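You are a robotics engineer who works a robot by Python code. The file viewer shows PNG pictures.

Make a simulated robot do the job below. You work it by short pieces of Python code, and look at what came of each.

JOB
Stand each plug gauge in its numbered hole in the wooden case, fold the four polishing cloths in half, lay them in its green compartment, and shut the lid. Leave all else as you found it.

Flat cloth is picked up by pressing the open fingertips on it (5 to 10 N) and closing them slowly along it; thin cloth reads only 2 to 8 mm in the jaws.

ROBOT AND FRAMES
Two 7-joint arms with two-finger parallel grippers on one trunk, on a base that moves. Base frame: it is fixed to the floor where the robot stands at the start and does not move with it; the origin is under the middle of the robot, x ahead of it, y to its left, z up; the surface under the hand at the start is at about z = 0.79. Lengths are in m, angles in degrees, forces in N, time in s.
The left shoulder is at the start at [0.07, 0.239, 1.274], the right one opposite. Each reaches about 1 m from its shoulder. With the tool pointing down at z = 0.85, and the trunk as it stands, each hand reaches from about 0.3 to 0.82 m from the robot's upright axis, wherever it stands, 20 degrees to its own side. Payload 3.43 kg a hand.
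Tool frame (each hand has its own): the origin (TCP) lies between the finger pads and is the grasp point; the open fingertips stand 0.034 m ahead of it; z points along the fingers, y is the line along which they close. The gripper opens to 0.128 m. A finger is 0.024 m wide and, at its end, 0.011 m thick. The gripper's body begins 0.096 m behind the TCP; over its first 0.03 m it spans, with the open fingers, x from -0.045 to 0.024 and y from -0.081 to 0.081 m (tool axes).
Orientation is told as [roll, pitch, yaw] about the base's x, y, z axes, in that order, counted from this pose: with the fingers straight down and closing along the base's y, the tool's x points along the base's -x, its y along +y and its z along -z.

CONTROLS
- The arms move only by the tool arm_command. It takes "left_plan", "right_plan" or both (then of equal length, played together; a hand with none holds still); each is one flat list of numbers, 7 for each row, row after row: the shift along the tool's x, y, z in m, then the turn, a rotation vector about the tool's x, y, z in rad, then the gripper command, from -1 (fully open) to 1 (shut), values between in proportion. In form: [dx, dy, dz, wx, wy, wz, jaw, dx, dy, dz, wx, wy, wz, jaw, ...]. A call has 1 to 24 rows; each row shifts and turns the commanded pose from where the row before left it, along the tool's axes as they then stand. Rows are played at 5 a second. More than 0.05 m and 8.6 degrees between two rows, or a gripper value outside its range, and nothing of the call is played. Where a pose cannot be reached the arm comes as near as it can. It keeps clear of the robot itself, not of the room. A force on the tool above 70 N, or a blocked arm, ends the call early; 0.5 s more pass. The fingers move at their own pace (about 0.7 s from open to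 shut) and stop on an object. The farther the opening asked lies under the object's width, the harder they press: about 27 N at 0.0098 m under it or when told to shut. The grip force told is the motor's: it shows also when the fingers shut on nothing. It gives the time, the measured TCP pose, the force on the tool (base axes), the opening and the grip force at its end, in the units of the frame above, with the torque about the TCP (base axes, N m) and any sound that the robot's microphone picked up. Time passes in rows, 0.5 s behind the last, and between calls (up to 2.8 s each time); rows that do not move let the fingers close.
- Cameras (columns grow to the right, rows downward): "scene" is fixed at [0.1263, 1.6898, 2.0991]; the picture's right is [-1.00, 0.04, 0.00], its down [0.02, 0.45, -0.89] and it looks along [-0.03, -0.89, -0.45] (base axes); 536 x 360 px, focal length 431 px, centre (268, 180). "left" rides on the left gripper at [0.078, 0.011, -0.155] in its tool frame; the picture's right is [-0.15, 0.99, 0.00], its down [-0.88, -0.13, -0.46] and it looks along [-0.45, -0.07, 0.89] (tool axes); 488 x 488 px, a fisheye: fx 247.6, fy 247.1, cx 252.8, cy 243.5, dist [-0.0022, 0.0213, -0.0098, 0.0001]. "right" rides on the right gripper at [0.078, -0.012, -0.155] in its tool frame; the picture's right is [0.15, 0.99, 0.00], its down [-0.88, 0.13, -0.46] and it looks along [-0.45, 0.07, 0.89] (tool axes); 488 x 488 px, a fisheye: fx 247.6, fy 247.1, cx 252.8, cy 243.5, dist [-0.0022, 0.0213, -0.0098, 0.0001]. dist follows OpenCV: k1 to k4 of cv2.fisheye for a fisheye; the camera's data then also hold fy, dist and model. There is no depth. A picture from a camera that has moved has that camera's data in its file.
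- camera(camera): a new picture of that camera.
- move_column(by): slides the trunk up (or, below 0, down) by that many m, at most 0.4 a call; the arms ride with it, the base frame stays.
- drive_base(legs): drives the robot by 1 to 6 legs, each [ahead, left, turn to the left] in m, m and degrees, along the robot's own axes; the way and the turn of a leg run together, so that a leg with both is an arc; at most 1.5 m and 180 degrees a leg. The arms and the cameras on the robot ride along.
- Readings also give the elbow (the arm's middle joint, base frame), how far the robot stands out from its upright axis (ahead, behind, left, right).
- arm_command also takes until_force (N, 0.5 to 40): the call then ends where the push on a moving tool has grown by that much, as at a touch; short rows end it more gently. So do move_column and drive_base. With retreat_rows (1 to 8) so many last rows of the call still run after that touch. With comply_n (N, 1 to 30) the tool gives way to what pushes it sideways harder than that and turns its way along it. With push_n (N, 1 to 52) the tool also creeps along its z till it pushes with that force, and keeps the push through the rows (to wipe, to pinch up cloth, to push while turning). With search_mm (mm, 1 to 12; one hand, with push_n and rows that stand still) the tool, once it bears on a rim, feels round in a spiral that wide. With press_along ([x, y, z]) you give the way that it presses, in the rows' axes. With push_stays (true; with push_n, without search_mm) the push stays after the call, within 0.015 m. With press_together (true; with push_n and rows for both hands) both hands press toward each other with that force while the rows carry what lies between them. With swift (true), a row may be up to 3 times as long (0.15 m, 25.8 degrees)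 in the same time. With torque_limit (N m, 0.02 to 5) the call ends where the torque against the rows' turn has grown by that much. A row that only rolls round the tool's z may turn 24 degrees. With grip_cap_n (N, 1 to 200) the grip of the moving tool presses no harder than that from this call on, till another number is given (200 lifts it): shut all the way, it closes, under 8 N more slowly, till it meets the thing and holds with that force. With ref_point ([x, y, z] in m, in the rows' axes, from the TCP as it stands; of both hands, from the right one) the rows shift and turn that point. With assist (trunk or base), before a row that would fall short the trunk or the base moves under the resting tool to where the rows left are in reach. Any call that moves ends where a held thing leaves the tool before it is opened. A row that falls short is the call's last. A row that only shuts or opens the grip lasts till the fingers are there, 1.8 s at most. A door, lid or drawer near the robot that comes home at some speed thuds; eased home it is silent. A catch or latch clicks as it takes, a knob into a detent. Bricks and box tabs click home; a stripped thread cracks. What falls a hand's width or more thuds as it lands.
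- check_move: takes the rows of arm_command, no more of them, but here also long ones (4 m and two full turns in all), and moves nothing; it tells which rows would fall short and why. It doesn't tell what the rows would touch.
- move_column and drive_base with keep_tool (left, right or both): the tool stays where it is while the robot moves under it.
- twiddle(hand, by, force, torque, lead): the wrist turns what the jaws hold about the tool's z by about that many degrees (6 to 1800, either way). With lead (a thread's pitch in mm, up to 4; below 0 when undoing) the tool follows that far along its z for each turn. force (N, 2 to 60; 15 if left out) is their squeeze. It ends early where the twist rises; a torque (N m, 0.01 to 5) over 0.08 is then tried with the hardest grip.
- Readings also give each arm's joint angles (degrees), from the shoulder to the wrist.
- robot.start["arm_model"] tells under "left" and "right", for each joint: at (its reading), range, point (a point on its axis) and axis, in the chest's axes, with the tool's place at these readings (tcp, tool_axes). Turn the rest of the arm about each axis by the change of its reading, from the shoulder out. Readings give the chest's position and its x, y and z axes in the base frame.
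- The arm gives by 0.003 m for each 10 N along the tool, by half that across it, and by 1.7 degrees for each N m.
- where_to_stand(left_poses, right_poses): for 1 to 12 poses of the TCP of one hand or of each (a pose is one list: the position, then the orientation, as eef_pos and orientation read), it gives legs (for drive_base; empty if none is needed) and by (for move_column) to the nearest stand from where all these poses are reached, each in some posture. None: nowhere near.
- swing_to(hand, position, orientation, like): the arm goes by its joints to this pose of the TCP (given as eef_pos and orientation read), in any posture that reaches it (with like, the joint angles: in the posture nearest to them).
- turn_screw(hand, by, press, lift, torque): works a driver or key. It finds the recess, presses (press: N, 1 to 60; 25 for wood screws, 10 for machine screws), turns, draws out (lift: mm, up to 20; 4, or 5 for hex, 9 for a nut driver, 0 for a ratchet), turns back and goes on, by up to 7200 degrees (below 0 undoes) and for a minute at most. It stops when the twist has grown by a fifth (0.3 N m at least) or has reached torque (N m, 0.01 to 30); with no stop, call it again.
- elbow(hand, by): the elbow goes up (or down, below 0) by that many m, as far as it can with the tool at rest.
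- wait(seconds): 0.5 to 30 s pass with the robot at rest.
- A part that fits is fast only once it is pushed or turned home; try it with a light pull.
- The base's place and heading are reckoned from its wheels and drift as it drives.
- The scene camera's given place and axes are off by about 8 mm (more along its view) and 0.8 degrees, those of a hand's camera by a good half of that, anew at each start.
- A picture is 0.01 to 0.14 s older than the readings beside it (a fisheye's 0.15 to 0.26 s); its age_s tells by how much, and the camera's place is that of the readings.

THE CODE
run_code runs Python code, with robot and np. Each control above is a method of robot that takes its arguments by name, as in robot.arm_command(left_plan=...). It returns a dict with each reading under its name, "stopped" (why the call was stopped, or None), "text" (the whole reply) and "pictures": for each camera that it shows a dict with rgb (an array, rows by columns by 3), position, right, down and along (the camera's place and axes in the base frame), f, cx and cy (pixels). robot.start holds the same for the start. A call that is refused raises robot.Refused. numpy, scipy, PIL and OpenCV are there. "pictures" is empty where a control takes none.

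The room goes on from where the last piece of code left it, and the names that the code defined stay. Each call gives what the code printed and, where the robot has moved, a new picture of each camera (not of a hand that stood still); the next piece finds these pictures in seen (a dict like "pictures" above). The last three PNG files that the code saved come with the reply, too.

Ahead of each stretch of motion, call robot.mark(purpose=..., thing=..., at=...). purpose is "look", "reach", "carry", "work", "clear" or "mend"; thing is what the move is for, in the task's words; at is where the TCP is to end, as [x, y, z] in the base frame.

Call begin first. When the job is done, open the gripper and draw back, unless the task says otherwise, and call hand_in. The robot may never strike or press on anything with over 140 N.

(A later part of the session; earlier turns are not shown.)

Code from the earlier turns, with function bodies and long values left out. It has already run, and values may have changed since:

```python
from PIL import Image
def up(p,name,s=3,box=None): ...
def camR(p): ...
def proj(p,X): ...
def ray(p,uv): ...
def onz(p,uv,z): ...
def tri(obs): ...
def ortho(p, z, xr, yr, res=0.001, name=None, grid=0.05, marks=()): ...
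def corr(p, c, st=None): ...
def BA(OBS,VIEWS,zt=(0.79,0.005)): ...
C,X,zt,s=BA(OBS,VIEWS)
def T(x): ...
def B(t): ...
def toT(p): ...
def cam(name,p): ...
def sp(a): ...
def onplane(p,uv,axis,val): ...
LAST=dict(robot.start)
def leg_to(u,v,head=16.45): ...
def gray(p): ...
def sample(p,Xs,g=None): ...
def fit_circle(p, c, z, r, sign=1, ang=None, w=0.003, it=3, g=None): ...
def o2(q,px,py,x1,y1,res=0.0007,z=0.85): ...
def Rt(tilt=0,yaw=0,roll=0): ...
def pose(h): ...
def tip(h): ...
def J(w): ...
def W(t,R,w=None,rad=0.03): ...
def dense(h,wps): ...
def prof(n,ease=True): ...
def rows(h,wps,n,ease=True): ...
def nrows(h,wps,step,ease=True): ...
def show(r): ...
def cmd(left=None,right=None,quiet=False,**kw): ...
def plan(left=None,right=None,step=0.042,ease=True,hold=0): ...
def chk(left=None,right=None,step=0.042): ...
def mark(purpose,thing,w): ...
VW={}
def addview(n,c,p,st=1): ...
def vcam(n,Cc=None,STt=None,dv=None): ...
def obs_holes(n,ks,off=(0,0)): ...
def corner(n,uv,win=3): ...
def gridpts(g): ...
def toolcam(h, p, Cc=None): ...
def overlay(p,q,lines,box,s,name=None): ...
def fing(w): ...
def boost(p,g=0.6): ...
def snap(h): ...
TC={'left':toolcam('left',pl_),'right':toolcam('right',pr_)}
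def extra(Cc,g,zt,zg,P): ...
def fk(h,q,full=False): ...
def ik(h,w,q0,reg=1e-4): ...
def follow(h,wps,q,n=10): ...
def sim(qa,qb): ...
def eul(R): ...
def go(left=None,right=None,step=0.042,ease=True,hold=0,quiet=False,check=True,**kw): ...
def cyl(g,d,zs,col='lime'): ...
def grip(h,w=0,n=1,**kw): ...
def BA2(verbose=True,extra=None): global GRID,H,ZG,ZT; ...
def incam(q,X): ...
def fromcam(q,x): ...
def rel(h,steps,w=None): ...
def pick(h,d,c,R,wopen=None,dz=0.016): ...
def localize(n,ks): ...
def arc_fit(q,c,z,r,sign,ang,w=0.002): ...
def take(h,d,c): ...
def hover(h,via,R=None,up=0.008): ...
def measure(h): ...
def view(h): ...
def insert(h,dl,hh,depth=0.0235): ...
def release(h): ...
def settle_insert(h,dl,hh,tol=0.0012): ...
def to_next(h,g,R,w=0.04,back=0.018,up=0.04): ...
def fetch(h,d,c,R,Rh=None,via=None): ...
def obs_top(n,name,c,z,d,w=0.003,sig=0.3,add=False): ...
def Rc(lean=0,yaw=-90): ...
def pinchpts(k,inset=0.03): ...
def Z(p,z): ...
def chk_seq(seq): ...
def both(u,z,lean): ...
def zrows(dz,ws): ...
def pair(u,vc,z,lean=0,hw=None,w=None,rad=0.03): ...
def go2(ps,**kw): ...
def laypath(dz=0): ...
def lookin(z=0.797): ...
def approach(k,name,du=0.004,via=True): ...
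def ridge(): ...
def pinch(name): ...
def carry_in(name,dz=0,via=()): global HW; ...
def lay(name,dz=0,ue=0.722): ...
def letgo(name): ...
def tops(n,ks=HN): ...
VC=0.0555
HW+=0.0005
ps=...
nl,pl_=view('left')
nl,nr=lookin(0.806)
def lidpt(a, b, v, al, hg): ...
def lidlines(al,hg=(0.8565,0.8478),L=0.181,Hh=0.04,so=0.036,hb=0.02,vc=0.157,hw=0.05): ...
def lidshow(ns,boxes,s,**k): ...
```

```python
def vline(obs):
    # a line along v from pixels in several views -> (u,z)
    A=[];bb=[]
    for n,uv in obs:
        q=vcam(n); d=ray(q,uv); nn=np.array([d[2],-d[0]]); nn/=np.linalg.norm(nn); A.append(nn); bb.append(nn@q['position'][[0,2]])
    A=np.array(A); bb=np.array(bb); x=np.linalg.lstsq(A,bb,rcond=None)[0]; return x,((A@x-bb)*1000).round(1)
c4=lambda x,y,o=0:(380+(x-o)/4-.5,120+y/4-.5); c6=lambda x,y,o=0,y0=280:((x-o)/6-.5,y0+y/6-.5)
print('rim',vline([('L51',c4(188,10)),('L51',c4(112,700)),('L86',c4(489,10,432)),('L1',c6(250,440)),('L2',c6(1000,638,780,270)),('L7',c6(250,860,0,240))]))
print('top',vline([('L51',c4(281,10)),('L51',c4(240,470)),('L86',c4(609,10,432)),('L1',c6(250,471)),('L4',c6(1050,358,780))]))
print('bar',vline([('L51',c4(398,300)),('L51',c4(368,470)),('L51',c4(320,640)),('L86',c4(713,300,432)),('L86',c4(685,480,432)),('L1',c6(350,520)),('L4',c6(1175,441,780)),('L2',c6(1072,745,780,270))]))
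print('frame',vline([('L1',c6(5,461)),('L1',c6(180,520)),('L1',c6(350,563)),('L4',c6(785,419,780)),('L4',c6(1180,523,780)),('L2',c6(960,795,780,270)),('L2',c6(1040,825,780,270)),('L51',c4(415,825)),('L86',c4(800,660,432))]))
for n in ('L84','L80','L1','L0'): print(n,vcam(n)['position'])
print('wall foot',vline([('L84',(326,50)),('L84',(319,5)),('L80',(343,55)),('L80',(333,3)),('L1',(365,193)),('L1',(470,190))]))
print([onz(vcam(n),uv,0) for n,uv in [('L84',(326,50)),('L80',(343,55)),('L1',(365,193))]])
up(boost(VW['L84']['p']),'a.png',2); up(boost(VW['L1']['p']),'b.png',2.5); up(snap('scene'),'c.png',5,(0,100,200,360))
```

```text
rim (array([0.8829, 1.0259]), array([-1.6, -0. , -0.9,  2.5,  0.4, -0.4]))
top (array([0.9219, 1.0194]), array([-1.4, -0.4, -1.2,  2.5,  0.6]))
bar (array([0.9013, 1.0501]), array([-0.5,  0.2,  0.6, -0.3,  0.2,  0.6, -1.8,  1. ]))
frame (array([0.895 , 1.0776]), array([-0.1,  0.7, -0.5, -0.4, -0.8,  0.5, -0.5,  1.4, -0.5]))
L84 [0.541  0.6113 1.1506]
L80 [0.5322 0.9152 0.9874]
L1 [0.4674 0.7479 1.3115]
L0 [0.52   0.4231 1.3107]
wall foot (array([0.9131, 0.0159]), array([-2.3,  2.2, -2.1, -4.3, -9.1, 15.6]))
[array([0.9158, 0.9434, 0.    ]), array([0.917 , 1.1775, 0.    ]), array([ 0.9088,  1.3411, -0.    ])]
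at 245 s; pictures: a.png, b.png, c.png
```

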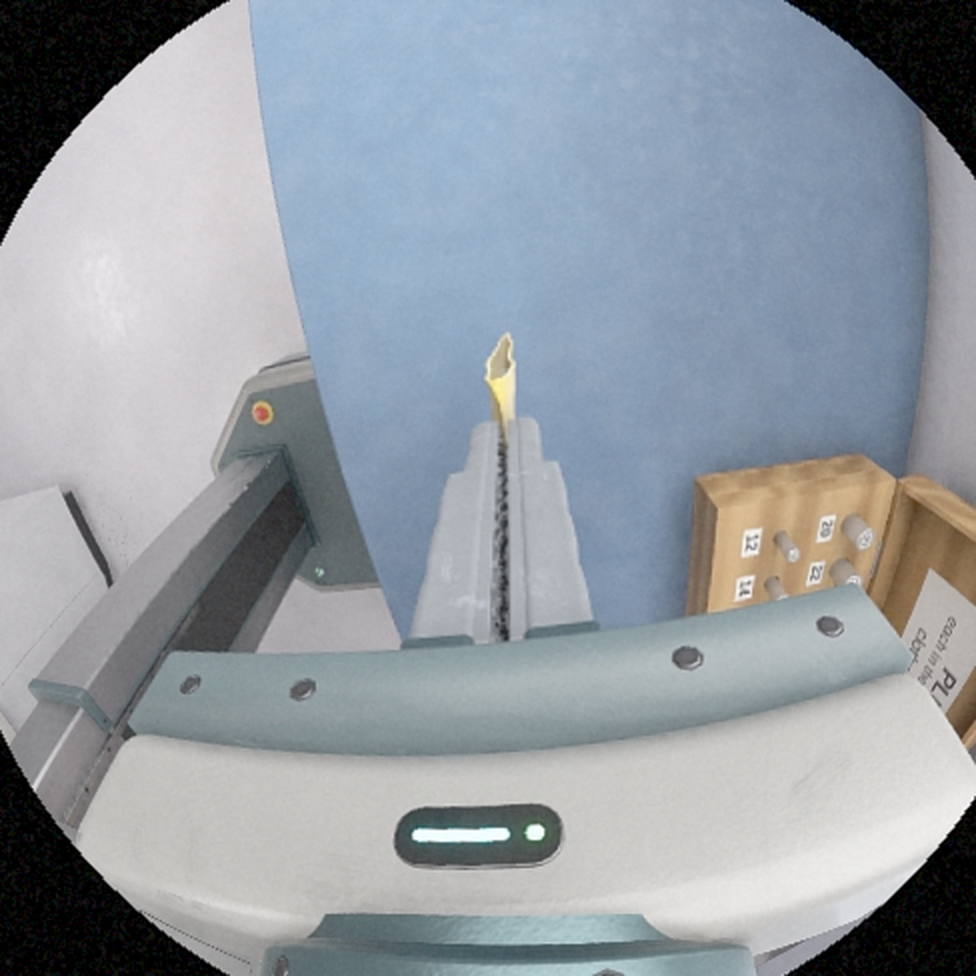

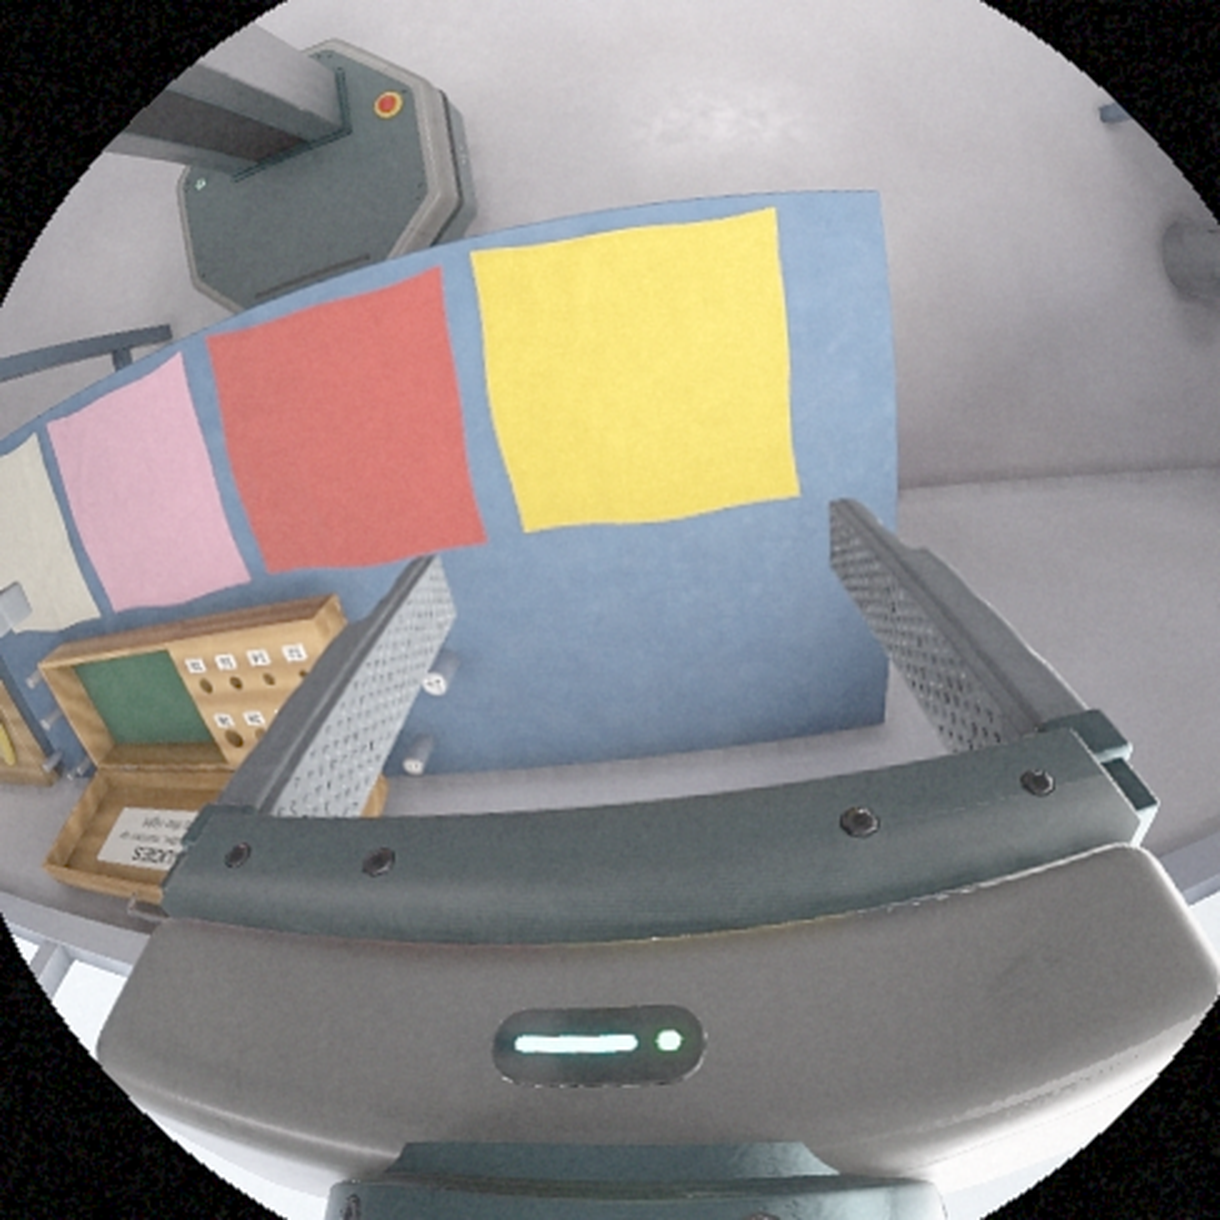

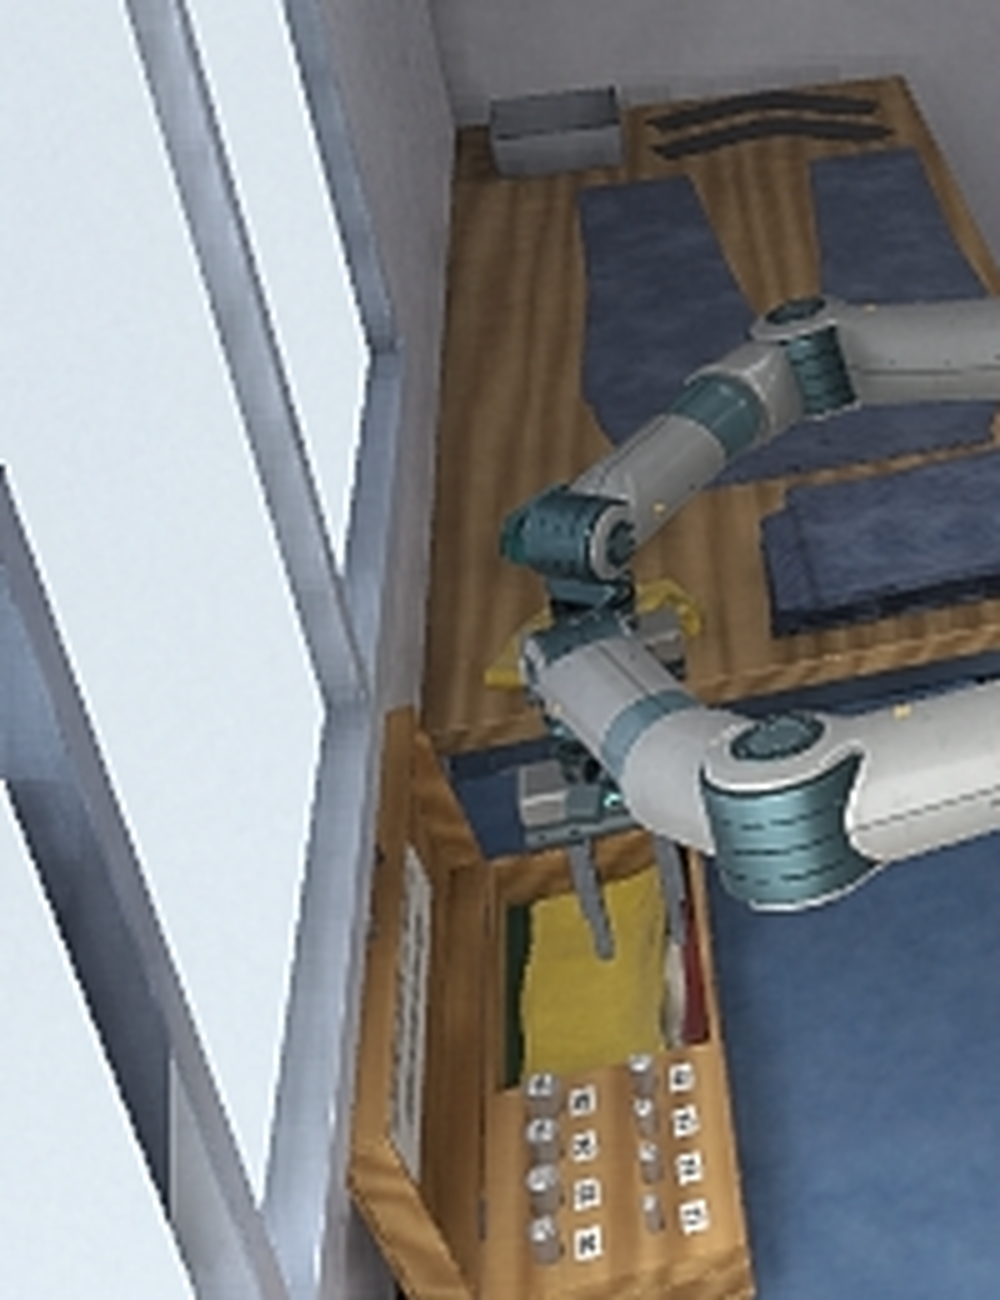

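```python
BAR=np.array([0.9013,0.157,1.0501]); LEAN=72
ax=Rc(LEAN)[:,2]
wl=[W((0.735,0.155,0.99),Rc(25),0.035,rad=0.05),W(BAR-ax*0.11,Rc(62),0.022,rad=0.04),W(BAR-ax*0.045,Rc(LEAN),0.02)]
wr=[W((0.70,-0.07,0.97),Rc(0),0.05,rad=0.05),W((0.53,-0.24,1.03),Rc(0),0.08)]
HG=np.array([0.8565,0.8478]); RB=np.linalg.norm(BAR[[0,2]]-HG); TH0=np.degrees(np.arctan2(BAR[2]-HG[1],HG[0]-BAR[0])); 
AL0=np.degrees(np.arctan2(1.0259-HG[1],HG[0]-0.8829)); print(RB,TH0,AL0)
def barat(th): return np.array([HG[0]-RB*np.cos(np.radians(th)),BAR[1],HG[1]+RB*np.sin(np.radians(th))])
seq=wl+[W(barat(th)+ax*0.007,Rc(l)) for th,l in [(TH0,72),(80,72),(60,72),(40,70),(20,67),(TH0-AL0,65)]]
chk_seq({'left':seq,'right':wr+[wr[-1]]*(len(seq)-2)})
mark('reach','lid',wl[-1]); go(wl,wr)
nl,pl_=view('left'); print(LAST['left_joint angles'],T(LAST['left_elbow']))
def vl(u,z,col,v0=-0.1,v1=0.45): return ([(u,v,z) for v in np.linspace(v0,v1,60)],col)
overlay(boost(pl_),vcam(nl),[vl(0.9013,1.0501,'red',0.107,0.207),vl(0.8829,1.0259,'lime'),vl(0.9219,1.0194,'cyan'),vl(0.895,1.0776,'yellow')],(100,40,400,330),4,'a.png')
```

```text
0.20720118242905858 102.48681740555656 98.43163261787376
every row is in reach
left tip [0.8584 0.1563 1.0634] rpy [ 71.8   0.3 -90.1] F [-2.6  1.6  1.8] w 0.0207 gf 0.1
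right tip [ 0.53   -0.2399  1.0306] rpy [  0.    0.2 -90. ] F [ 0.8 -0.4 -0.5] w 0.0782 gf 0.0
t 248.0 stopped: None ["left joints allow a turn about the tool's z of: [230.0, -230.0]", "right joints allow a turn about the tool's z of: [210.0, -130.0]"]
[96.7, 7.6, -118.3, 103.7, 18.1, -85.2, 28.0] [0.5876 0.4573 1.309 ]
at 248 s; pictures: scene, right, left, a.png
```

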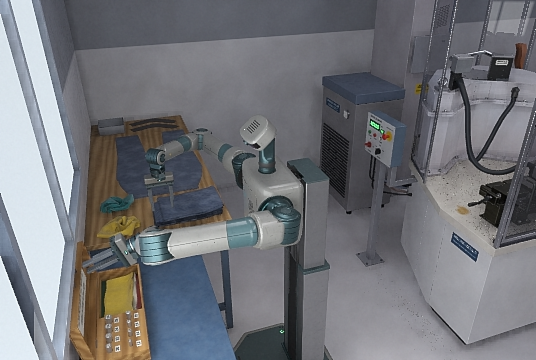

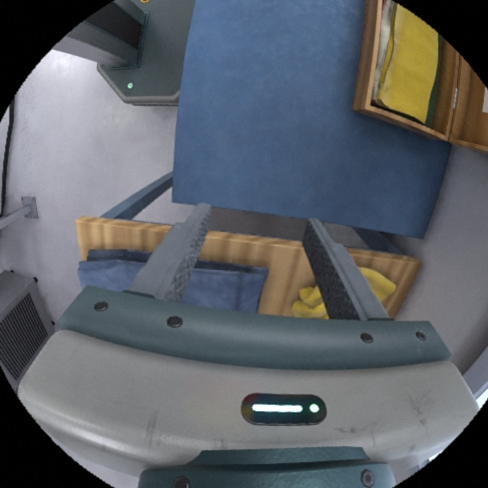

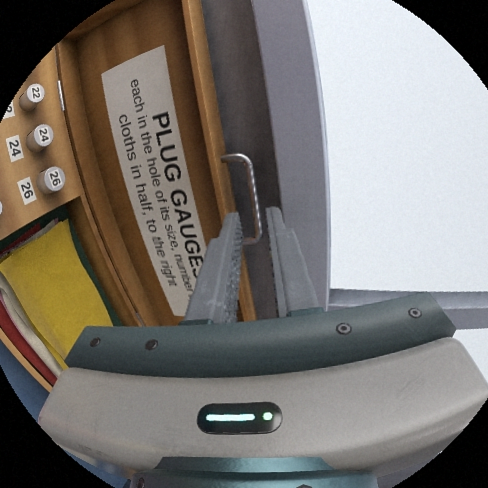

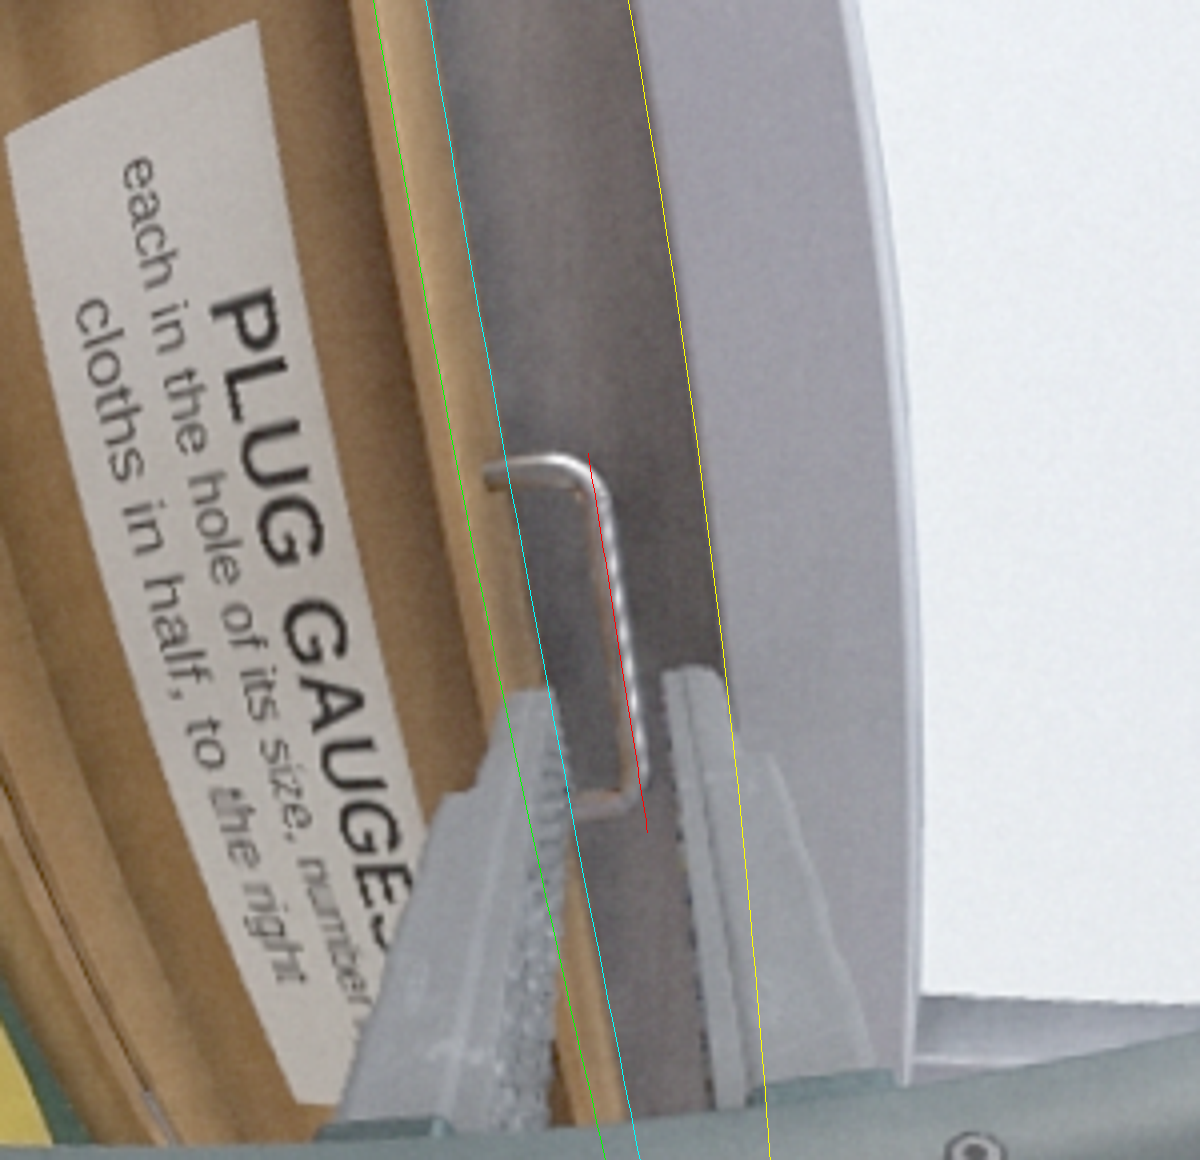

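```python
rim=np.array([0.8829,0,1.0259]); top=np.array([0.9219,0,1.0194]); eb=(top-rim)/np.linalg.norm(top-rim); ea=np.array([-eb[2],0,eb[0]])
def onface(n,uv,off=0):
    q=vcam(n); d=ray(q,uv); t=((rim+ea*off-q['position'])@ea)/(d@ea); P=q['position']+t*d; return round(float((P-rim)@eb),4),round(float(P[1]),4)
# nearest point of the post's foot, and the lid's edges in the same pictures
for n,foot,r0,t0_ in [('L51',c4(233,162),c4(186,162),c4(274,162)),('L86',c4(544,173,432),c4(490,173,432),c4(604,173,432)),(nl,(100+485/4-.5,40+476/4-.5),(100+452/4-.5,40+476/4-.5),(100+506/4-.5,40+430/4-.5))]:
    print(n,onface(n,foot),onface(n,r0),onface(n,t0_))
up(boost(pl_),'a.png',12,(205,140,285,260))
```

```text
L51 (0.0139, 0.2032) (-0.004, 0.2049) (0.0336, 0.2014)
L86 (0.0136, 0.2044) (-0.0021, 0.2062) (0.0353, 0.2021)
L92 (0.0189, 0.2048) (-0.0048, 0.2088) (0.0445, 0.2132)
at 248 s; pictures: a.png
```

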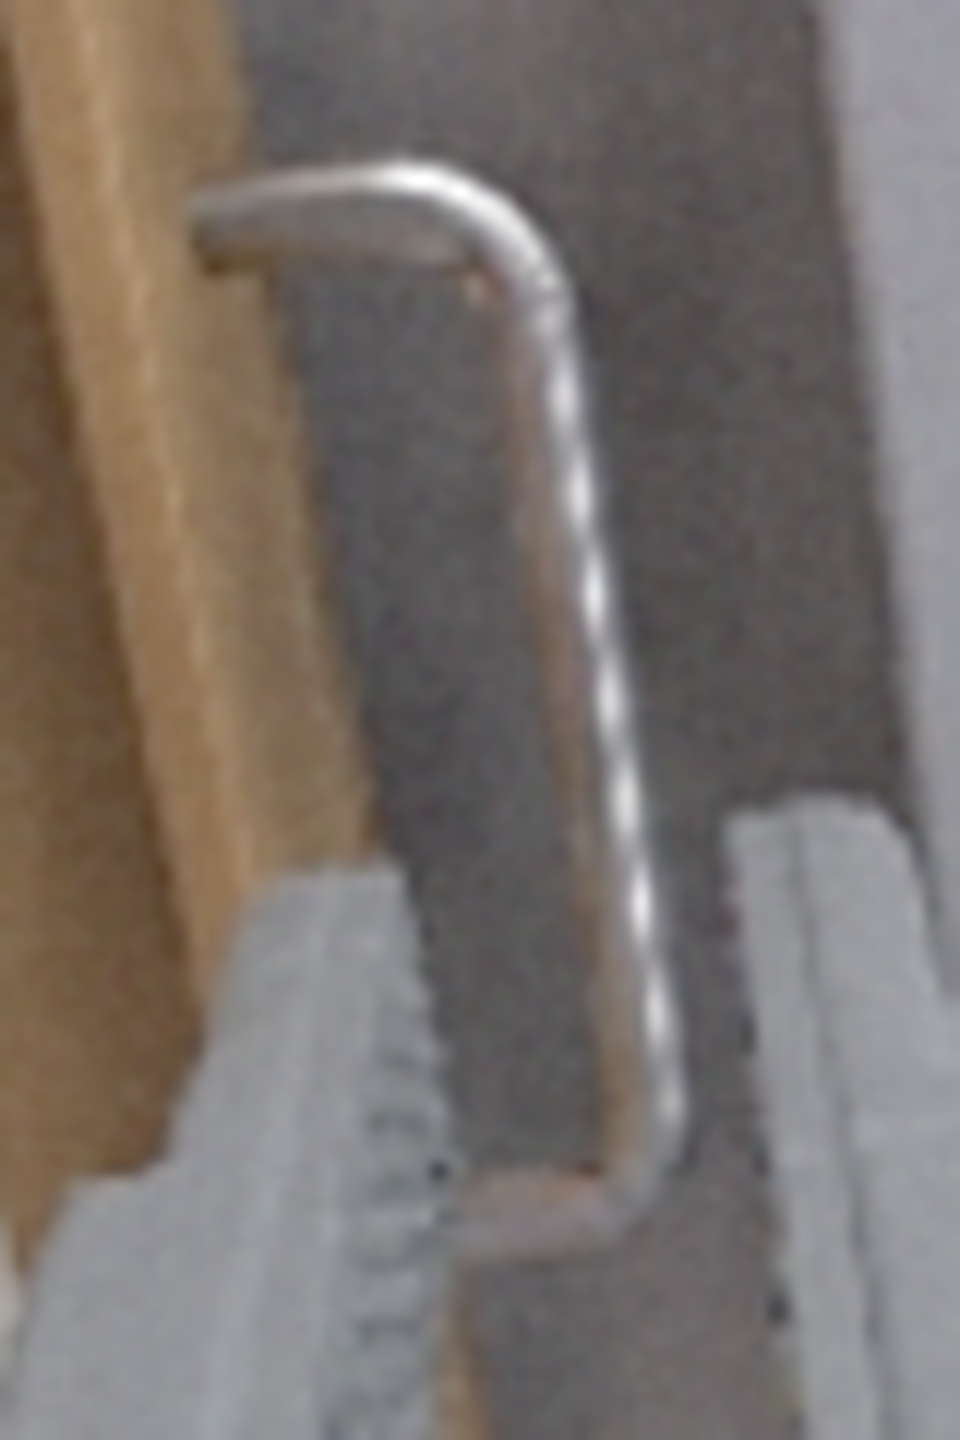

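```python
qt=corr(TC['left'],C['left']); w=LAST['left_grip_width']
for nm,(x,y) in dict(tip_in=(664,672),tip_out=(716,672),step_in=(738,750),step_out=(775,760),up=(875,1065),lo_tip=(508,695),lo_step=(443,797),lo_up=(340,1115)).items():
    P=onplane(qt,(100+x/4-.5,40+y/4-.5),0,0.0115); print(nm,'thick %.4f  from tip %.4f'%(abs(P[1])-w/2,0.034-P[2]))
q=vcam(nl)
print('bar ray',[onplane(q,(205+x/12-.5,140+y/12-.5),0,0.905) for x,y in [(548,450),(590,750),(632,1050)]])
print('frame ray',[onplane(q,(205+x/12-.5,140+y/12-.5),0,u) for x,y in [(870,400)] for u in (0.895,0.90,0.91)])
```

```text
tip_in thick 0.0008  from tip 0.0002
tip_out thick 0.0108  from tip 0.0040
step_in thick 0.0108  from tip 0.0417
step_out thick 0.0160  from tip 0.0471
up thick 0.0160  from tip 0.1171
lo_tip thick 0.0099  from tip 0.0011
lo_step thick 0.0163  from tip 0.0450
lo_up thick 0.0163  from tip 0.1166
bar ray [array([0.905 , 0.1828, 1.0484]), array([0.905 , 0.157 , 1.0479]), array([0.905 , 0.1294, 1.0474])]
frame ray [array([0.895 , 0.1873, 1.0779]), array([0.9   , 0.1862, 1.0766]), array([0.91 , 0.184, 1.074])]
at 248 s; pictures: none, as the robot has not moved
```

```python
BAR=np.array([0.905,0.157,1.048]); LEAN=78; ax=Rc(LEAN)[:,2]
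wl=[W(BAR-ax*0.02,Rc(LEAN),0.0175,rad=0.008),W(BAR+ax*0.008,Rc(LEAN),0.0175)]
mark('reach','lid',wl[-1]); r=go(left=wl,step=0.009,until_force=4)
nl,pl_=view('left')
overlay(boost(pl_),vcam(nl),[vl(0.905,1.048,'red',0.107,0.207),vl(0.8829,1.0259,'lime'),vl(0.9219,1.0194,'cyan'),vl(0.895,1.0776,'yellow')],(170,100,330,300),6,'a.png')
```

```text
left tip [0.9132 0.1567 1.0463] rpy [ 78.1   0.1 -90.1] F [-2.5  2.   3.4] w 0.0177 gf 0.1
right tip [ 0.53   -0.2401  1.0304] rpy [  0.   0. -90.] F [ 0.8 -0.  -0.7] w 0.0782 gf 0.1
t 251.0 stopped: None ["left joints allow a turn about the tool's z of: [220.0, -220.0]"]
at 251 s; pictures: scene, left, a.png
```

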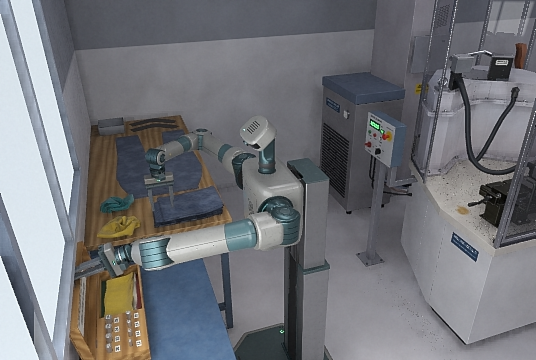

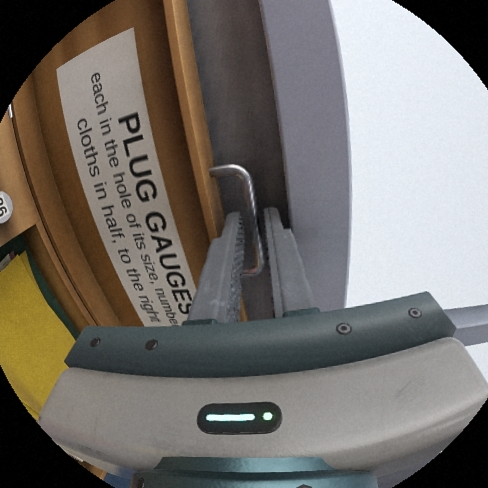

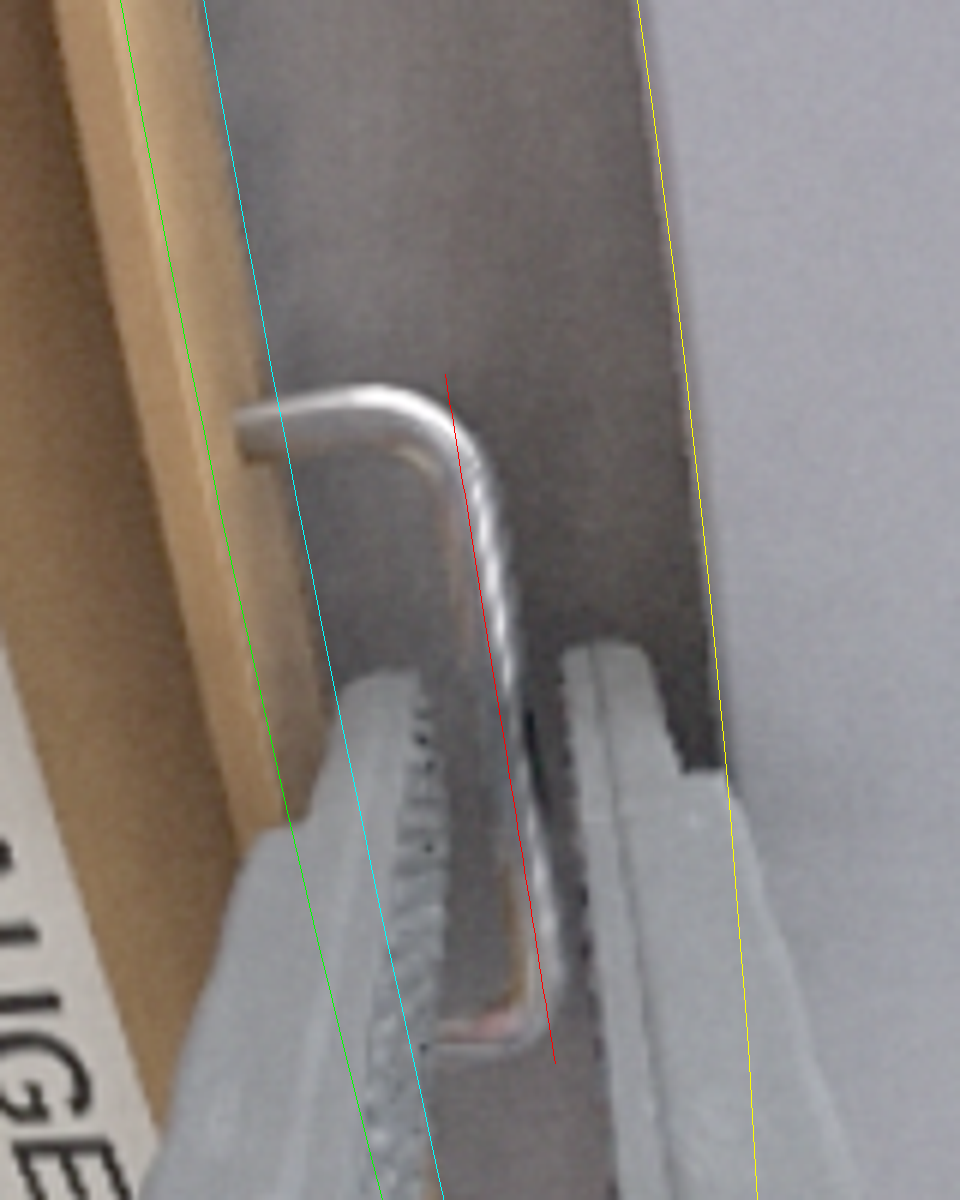

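```python
print(tri([(vcam('L92'),(247.8,244.7)),(vcam(nl),(251.2,275.5))]))
F0=T(LAST['left_wrist_force']); t0=tip('left')
mark('reach','lid',wl[-1]); grip('left',grip_cap_n=18)
print('dF',T(LAST['left_wrist_force'])-F0,'moved',(tip('left')-t0)*1000)
```

```text
(array([0.8887, 0.1186, 1.0423]), [0.0017, 0.0017])
left tip [0.913  0.1569 1.0464] rpy [ 78.    0.4 -90.1] F [-3.3  1.   4. ] w 0.0078 gf 21.3
right tip [ 0.5298 -0.2402  1.0305] rpy [  0.   0. -90.] F [ 0.8  0.1 -0.7] w 0.0782 gf 0.0
t 251.8 stopped: None ["left joints allow a turn about the tool's z of: [220.0, -220.0]"]
dF [-0.7234 -1.0376  0.6   ] moved [-0.1757  0.1897  0.1421]
at 252 s; pictures: scene, left
```

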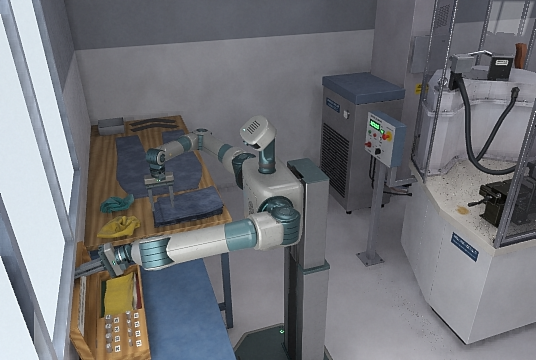

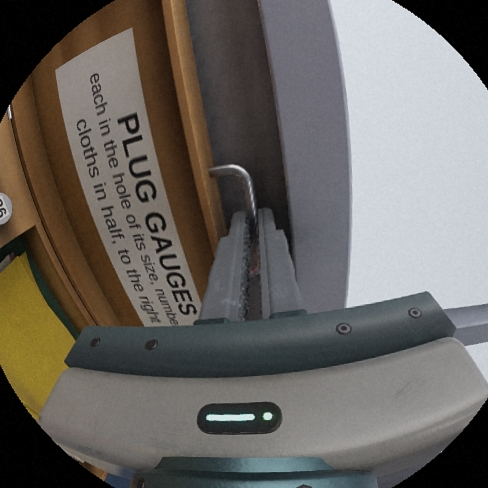

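```python
RB=np.linalg.norm(BAR[[0,2]]-HG); TH0=np.degrees(np.arctan2(BAR[2]-HG[1],HG[0]-BAR[0])); TH1=TH0-AL0; print(RB,TH0,TH1)
def leanat(th): return float(np.interp(th,[0,60,110],[66,78,78]))
def arc(t0,t1,dr=0):
    out=[]
    for th in np.linspace(t0,t1,int(abs(t1-t0)/3)+2)[1:]:
        R=Rc(leanat(th)); e=np.array([-np.cos(np.radians(th)),0,np.sin(np.radians(th))])
        out.append(W(barat(th)+dr*e+R[:,2]*0.008,R,rad=0.003))
    return out
wl=arc(TH0,64)
mark('work','lid',arc(10,TH1)[-1]); r=go(left=wl,step=0.016)
print('dF',T(LAST['left_wrist_force'])-F0, LAST['left_torque'])
nl,pl_=view('left'); bb=barat(64)
overlay(boost(pl_),vcam(nl),lidlines(64-TH1,so=0.0245,hb=0.0187),(100,60,340,320),4,'a.png')
```

```text
0.20599099494880843 103.61798428645706 5.186351668583299
left tip [0.774  0.1561 1.0312] rpy [ 78.    0.1 -89.6] F [-1.7  0.4  2.4] w 0.0078 gf 16.2
right tip [ 0.5298 -0.2402  1.0304] rpy [ -0.1   0.  -90. ] F [ 0.9  0.1 -1.2] w 0.0782 gf 0.1
t 254.5 stopped: None ["left joints allow a turn about the tool's z of: [240.0, -220.0]"]
dF [ 0.8787 -1.6149 -1.    ] [0.17, 0.49, -0.41]
at 254 s; pictures: scene, left, a.png
```

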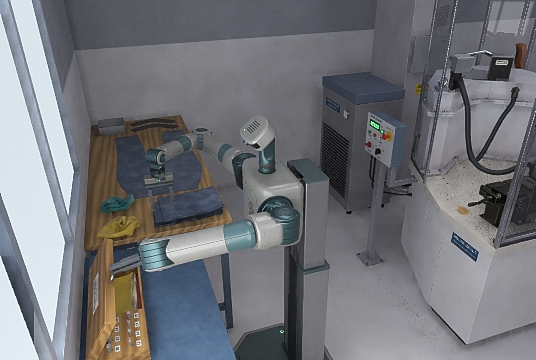

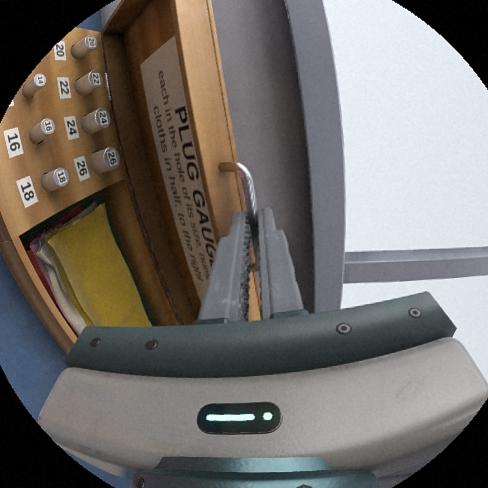

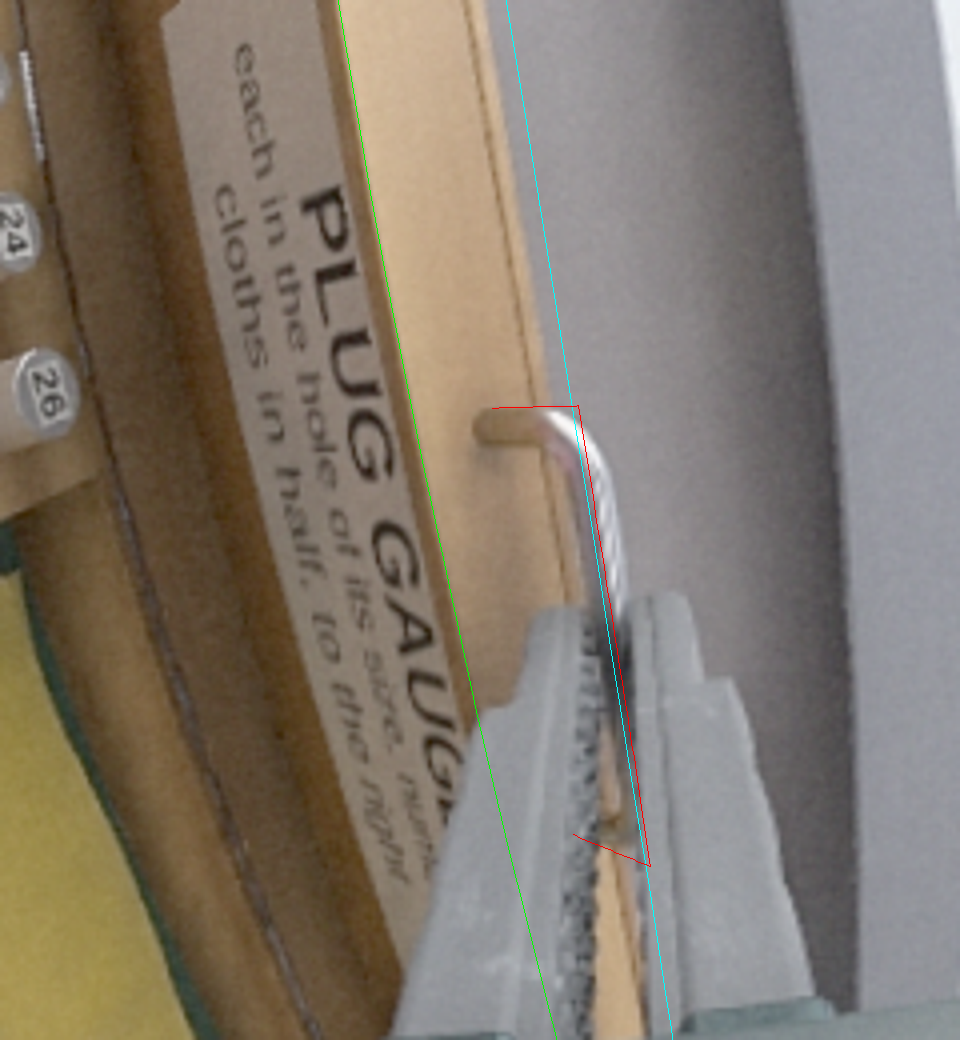

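```python
r=go(left=arc(64,TH1+4.5),step=0.016)
F1=T(LAST['left_wrist_force']); print('dF',F1-F0)
if LAST['left_grip_width']>0.005 and np.linalg.norm(F1-F0)<12:
    r=go(left=arc(TH1+4.5,TH1-1.5),step=0.003,until_force=6)
    print('dF',T(LAST['left_wrist_force'])-F1)
nl,pl_=view('left')
overlay(boost(pl_),vcam(nl),lidlines(0,so=0.0245,hb=0.0187),(100,0,340,320),4,'a.png'); up(snap('scene'),'b.png',9,(70,230,190,360))
```

```text
left tip [0.6615 0.1562 0.879 ] rpy [ 68.2  -0.4 -90. ] F [-1.9  2.8  0.9] w 0.0078 gf 15.9
right tip [ 0.53   -0.24    1.0305] rpy [  0.   0. -90.] F [ 0.6  0.1 -1.1] w 0.0782 gf 0.0
t 257.7 stopped: None ["left joints allow a turn about the tool's z of: [240.0, -220.0]"]
dF [ 0.6668  0.8458 -2.5   ]
left tip [0.6591 0.1561 0.8627] rpy [ 67.2  -0.4 -90. ] F [0.1 2.  2.9] w 0.0078 gf 16.0
right tip [ 0.5303 -0.24    1.0302] rpy [ -0.1   0.  -90. ] F [ 0.1  0.1 -0.8] w 0.0782 gf 0.0
t 260.1 stopped: stopped in row 9 (left hand): the force on the tool changed by as much as was asked; the commanded pose now lies on the row's line, as far along as the tool got ["left joints allow a turn about the tool's z of: [240.0, -220.0]", "stopped in row 9 (left hand): the force on the tool changed by as much as was asked; the commanded pose now lies on the row's line, as far along as the tool got"]
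dF [ 1.9291 -0.8824  2.    ]
at 260 s; pictures: scene, left, a.png, b.png
```

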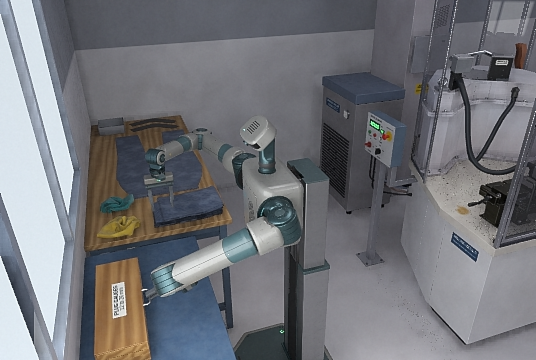

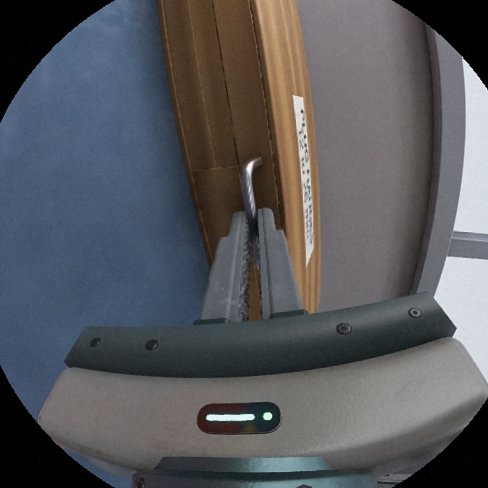

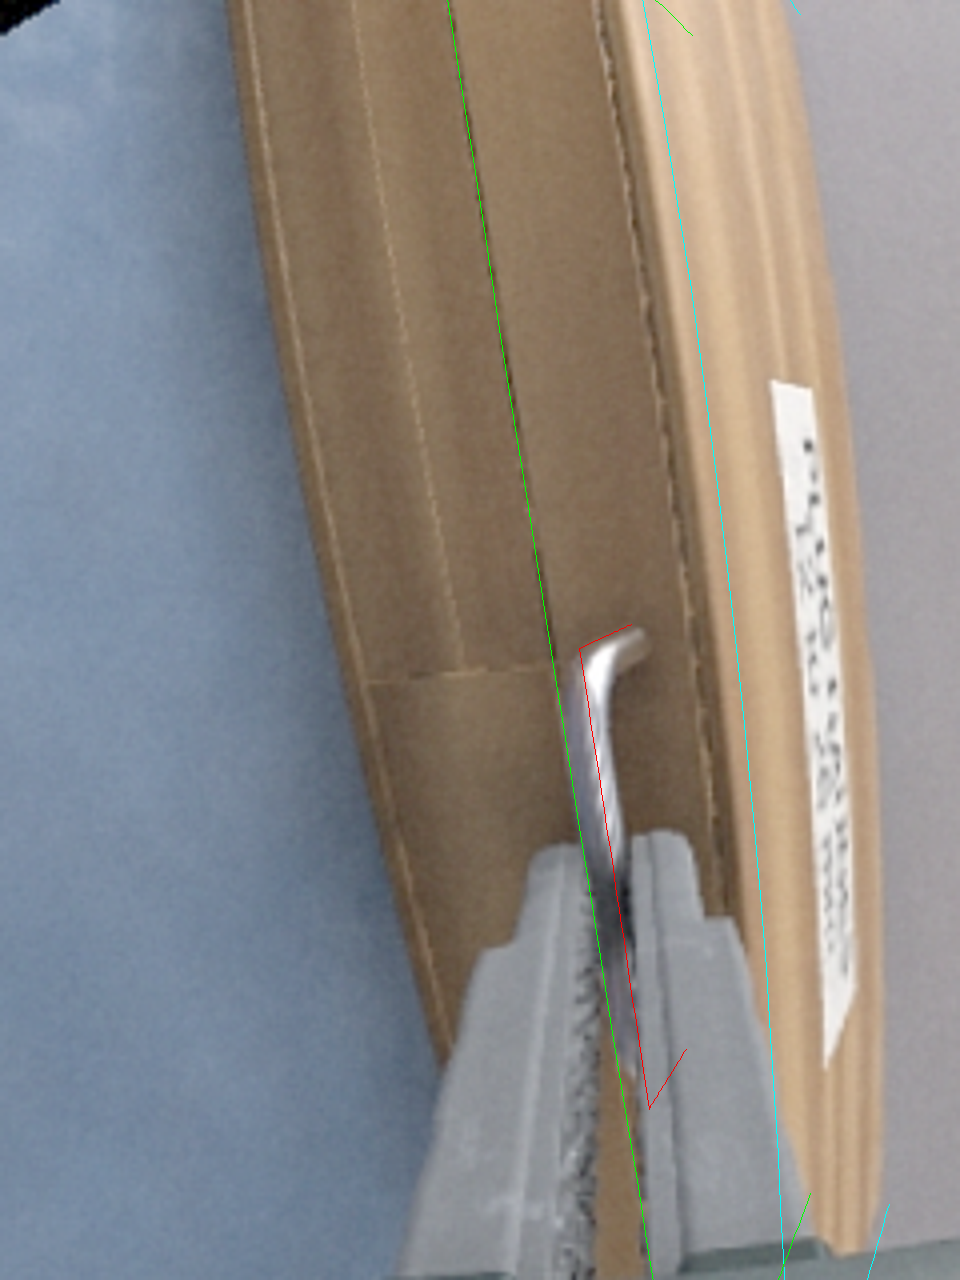

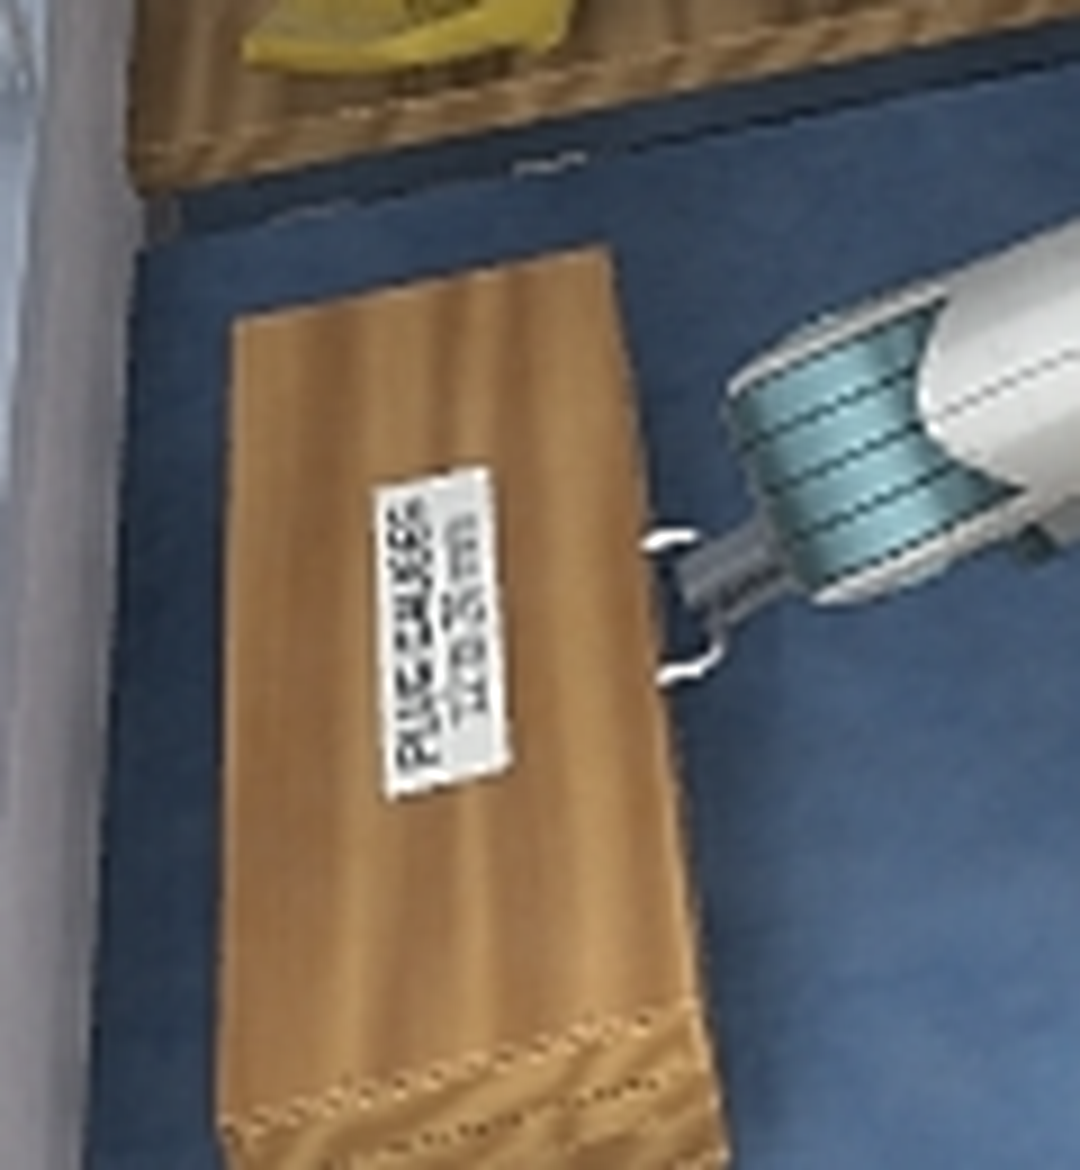

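```python
t0=tip('left'); R=pose('left')[1]; ax=R[:,2]
wl=[W(t0-ax*0.05,R,0.024,rad=0.025),W((0.54,0.24,0.99),Rc(40),0.128)]
mark('clear','lid',wl[-1]); grip('left',0.024,grip_cap_n=200,quiet=True); go(left=wl,step=0.035)
nl,pl_=view('left'); up(boost(pl_),'a.png',2.5); up(snap('scene'),'b.png',2.5)
```

```text
Traceback (most recent call last):
  File "code78", line 4, in <module>
    mark('clear','lid',wl[-1]); grip('left',0.024,grip_cap_n=200,quiet=True); go(left=wl,step=0.035)
                                                                              ~~^^^^^^^^^^^^^^^^^^^^
  File "code20", line 8, in go
    if 'every row is in reach' not in t: raise RuntimeError('not played: '+t)
                                         ^^^^^^^^^^^^^^^^^^^^^^^^^^^^^^^^^^^^
RuntimeError: not played: left hand would fall short: row 7, 8 (row 7: joint 4 at its end (1 is at the shoulder); short by 0.023 m and 4.0 degrees; the last pose is in reach with the trunk moved by 0.1 m; with assist the robot looks for a place from which the rows are in reach)
at 261 s; pictures: scene, left
```

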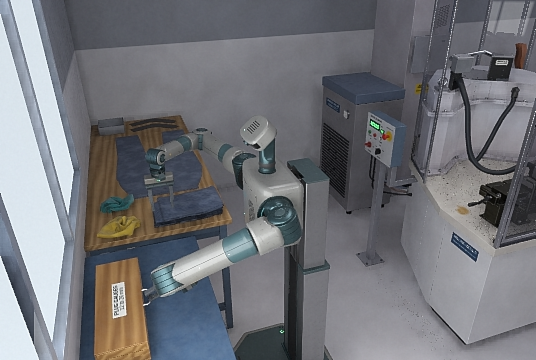

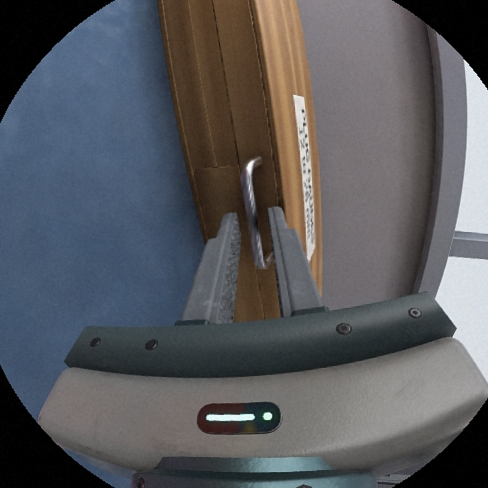

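```python
t0=tip('left'); R=pose('left')[1]; ax=R[:,2]
wl=[W(t0-ax*0.05,R,0.024,rad=0.025),W((0.57,0.19,1.0),Rc(20),0.128)]
mark('clear','lid',wl[-1]); go(left=wl,step=0.035)
nl,pl_=view('left'); up(boost(pl_),'a.png',2.5); up(snap('scene'),'b.png',2.5)
```

```text
left tip [0.57   0.1905 0.9999] rpy [ 20.2   0.  -90.1] F [-0.7  0.8  0.2] w 0.1281 gf 0.1
right tip [ 0.53   -0.24    1.0304] rpy [ -0.1   0.  -90. ] F [-0.2  0.1 -1.3] w 0.0782 gf 0.0
t 263.9 stopped: None ["left joints allow a turn about the tool's z of: [210.0, -150.0]"]
at 264 s; pictures: scene, left, a.png, b.png
```

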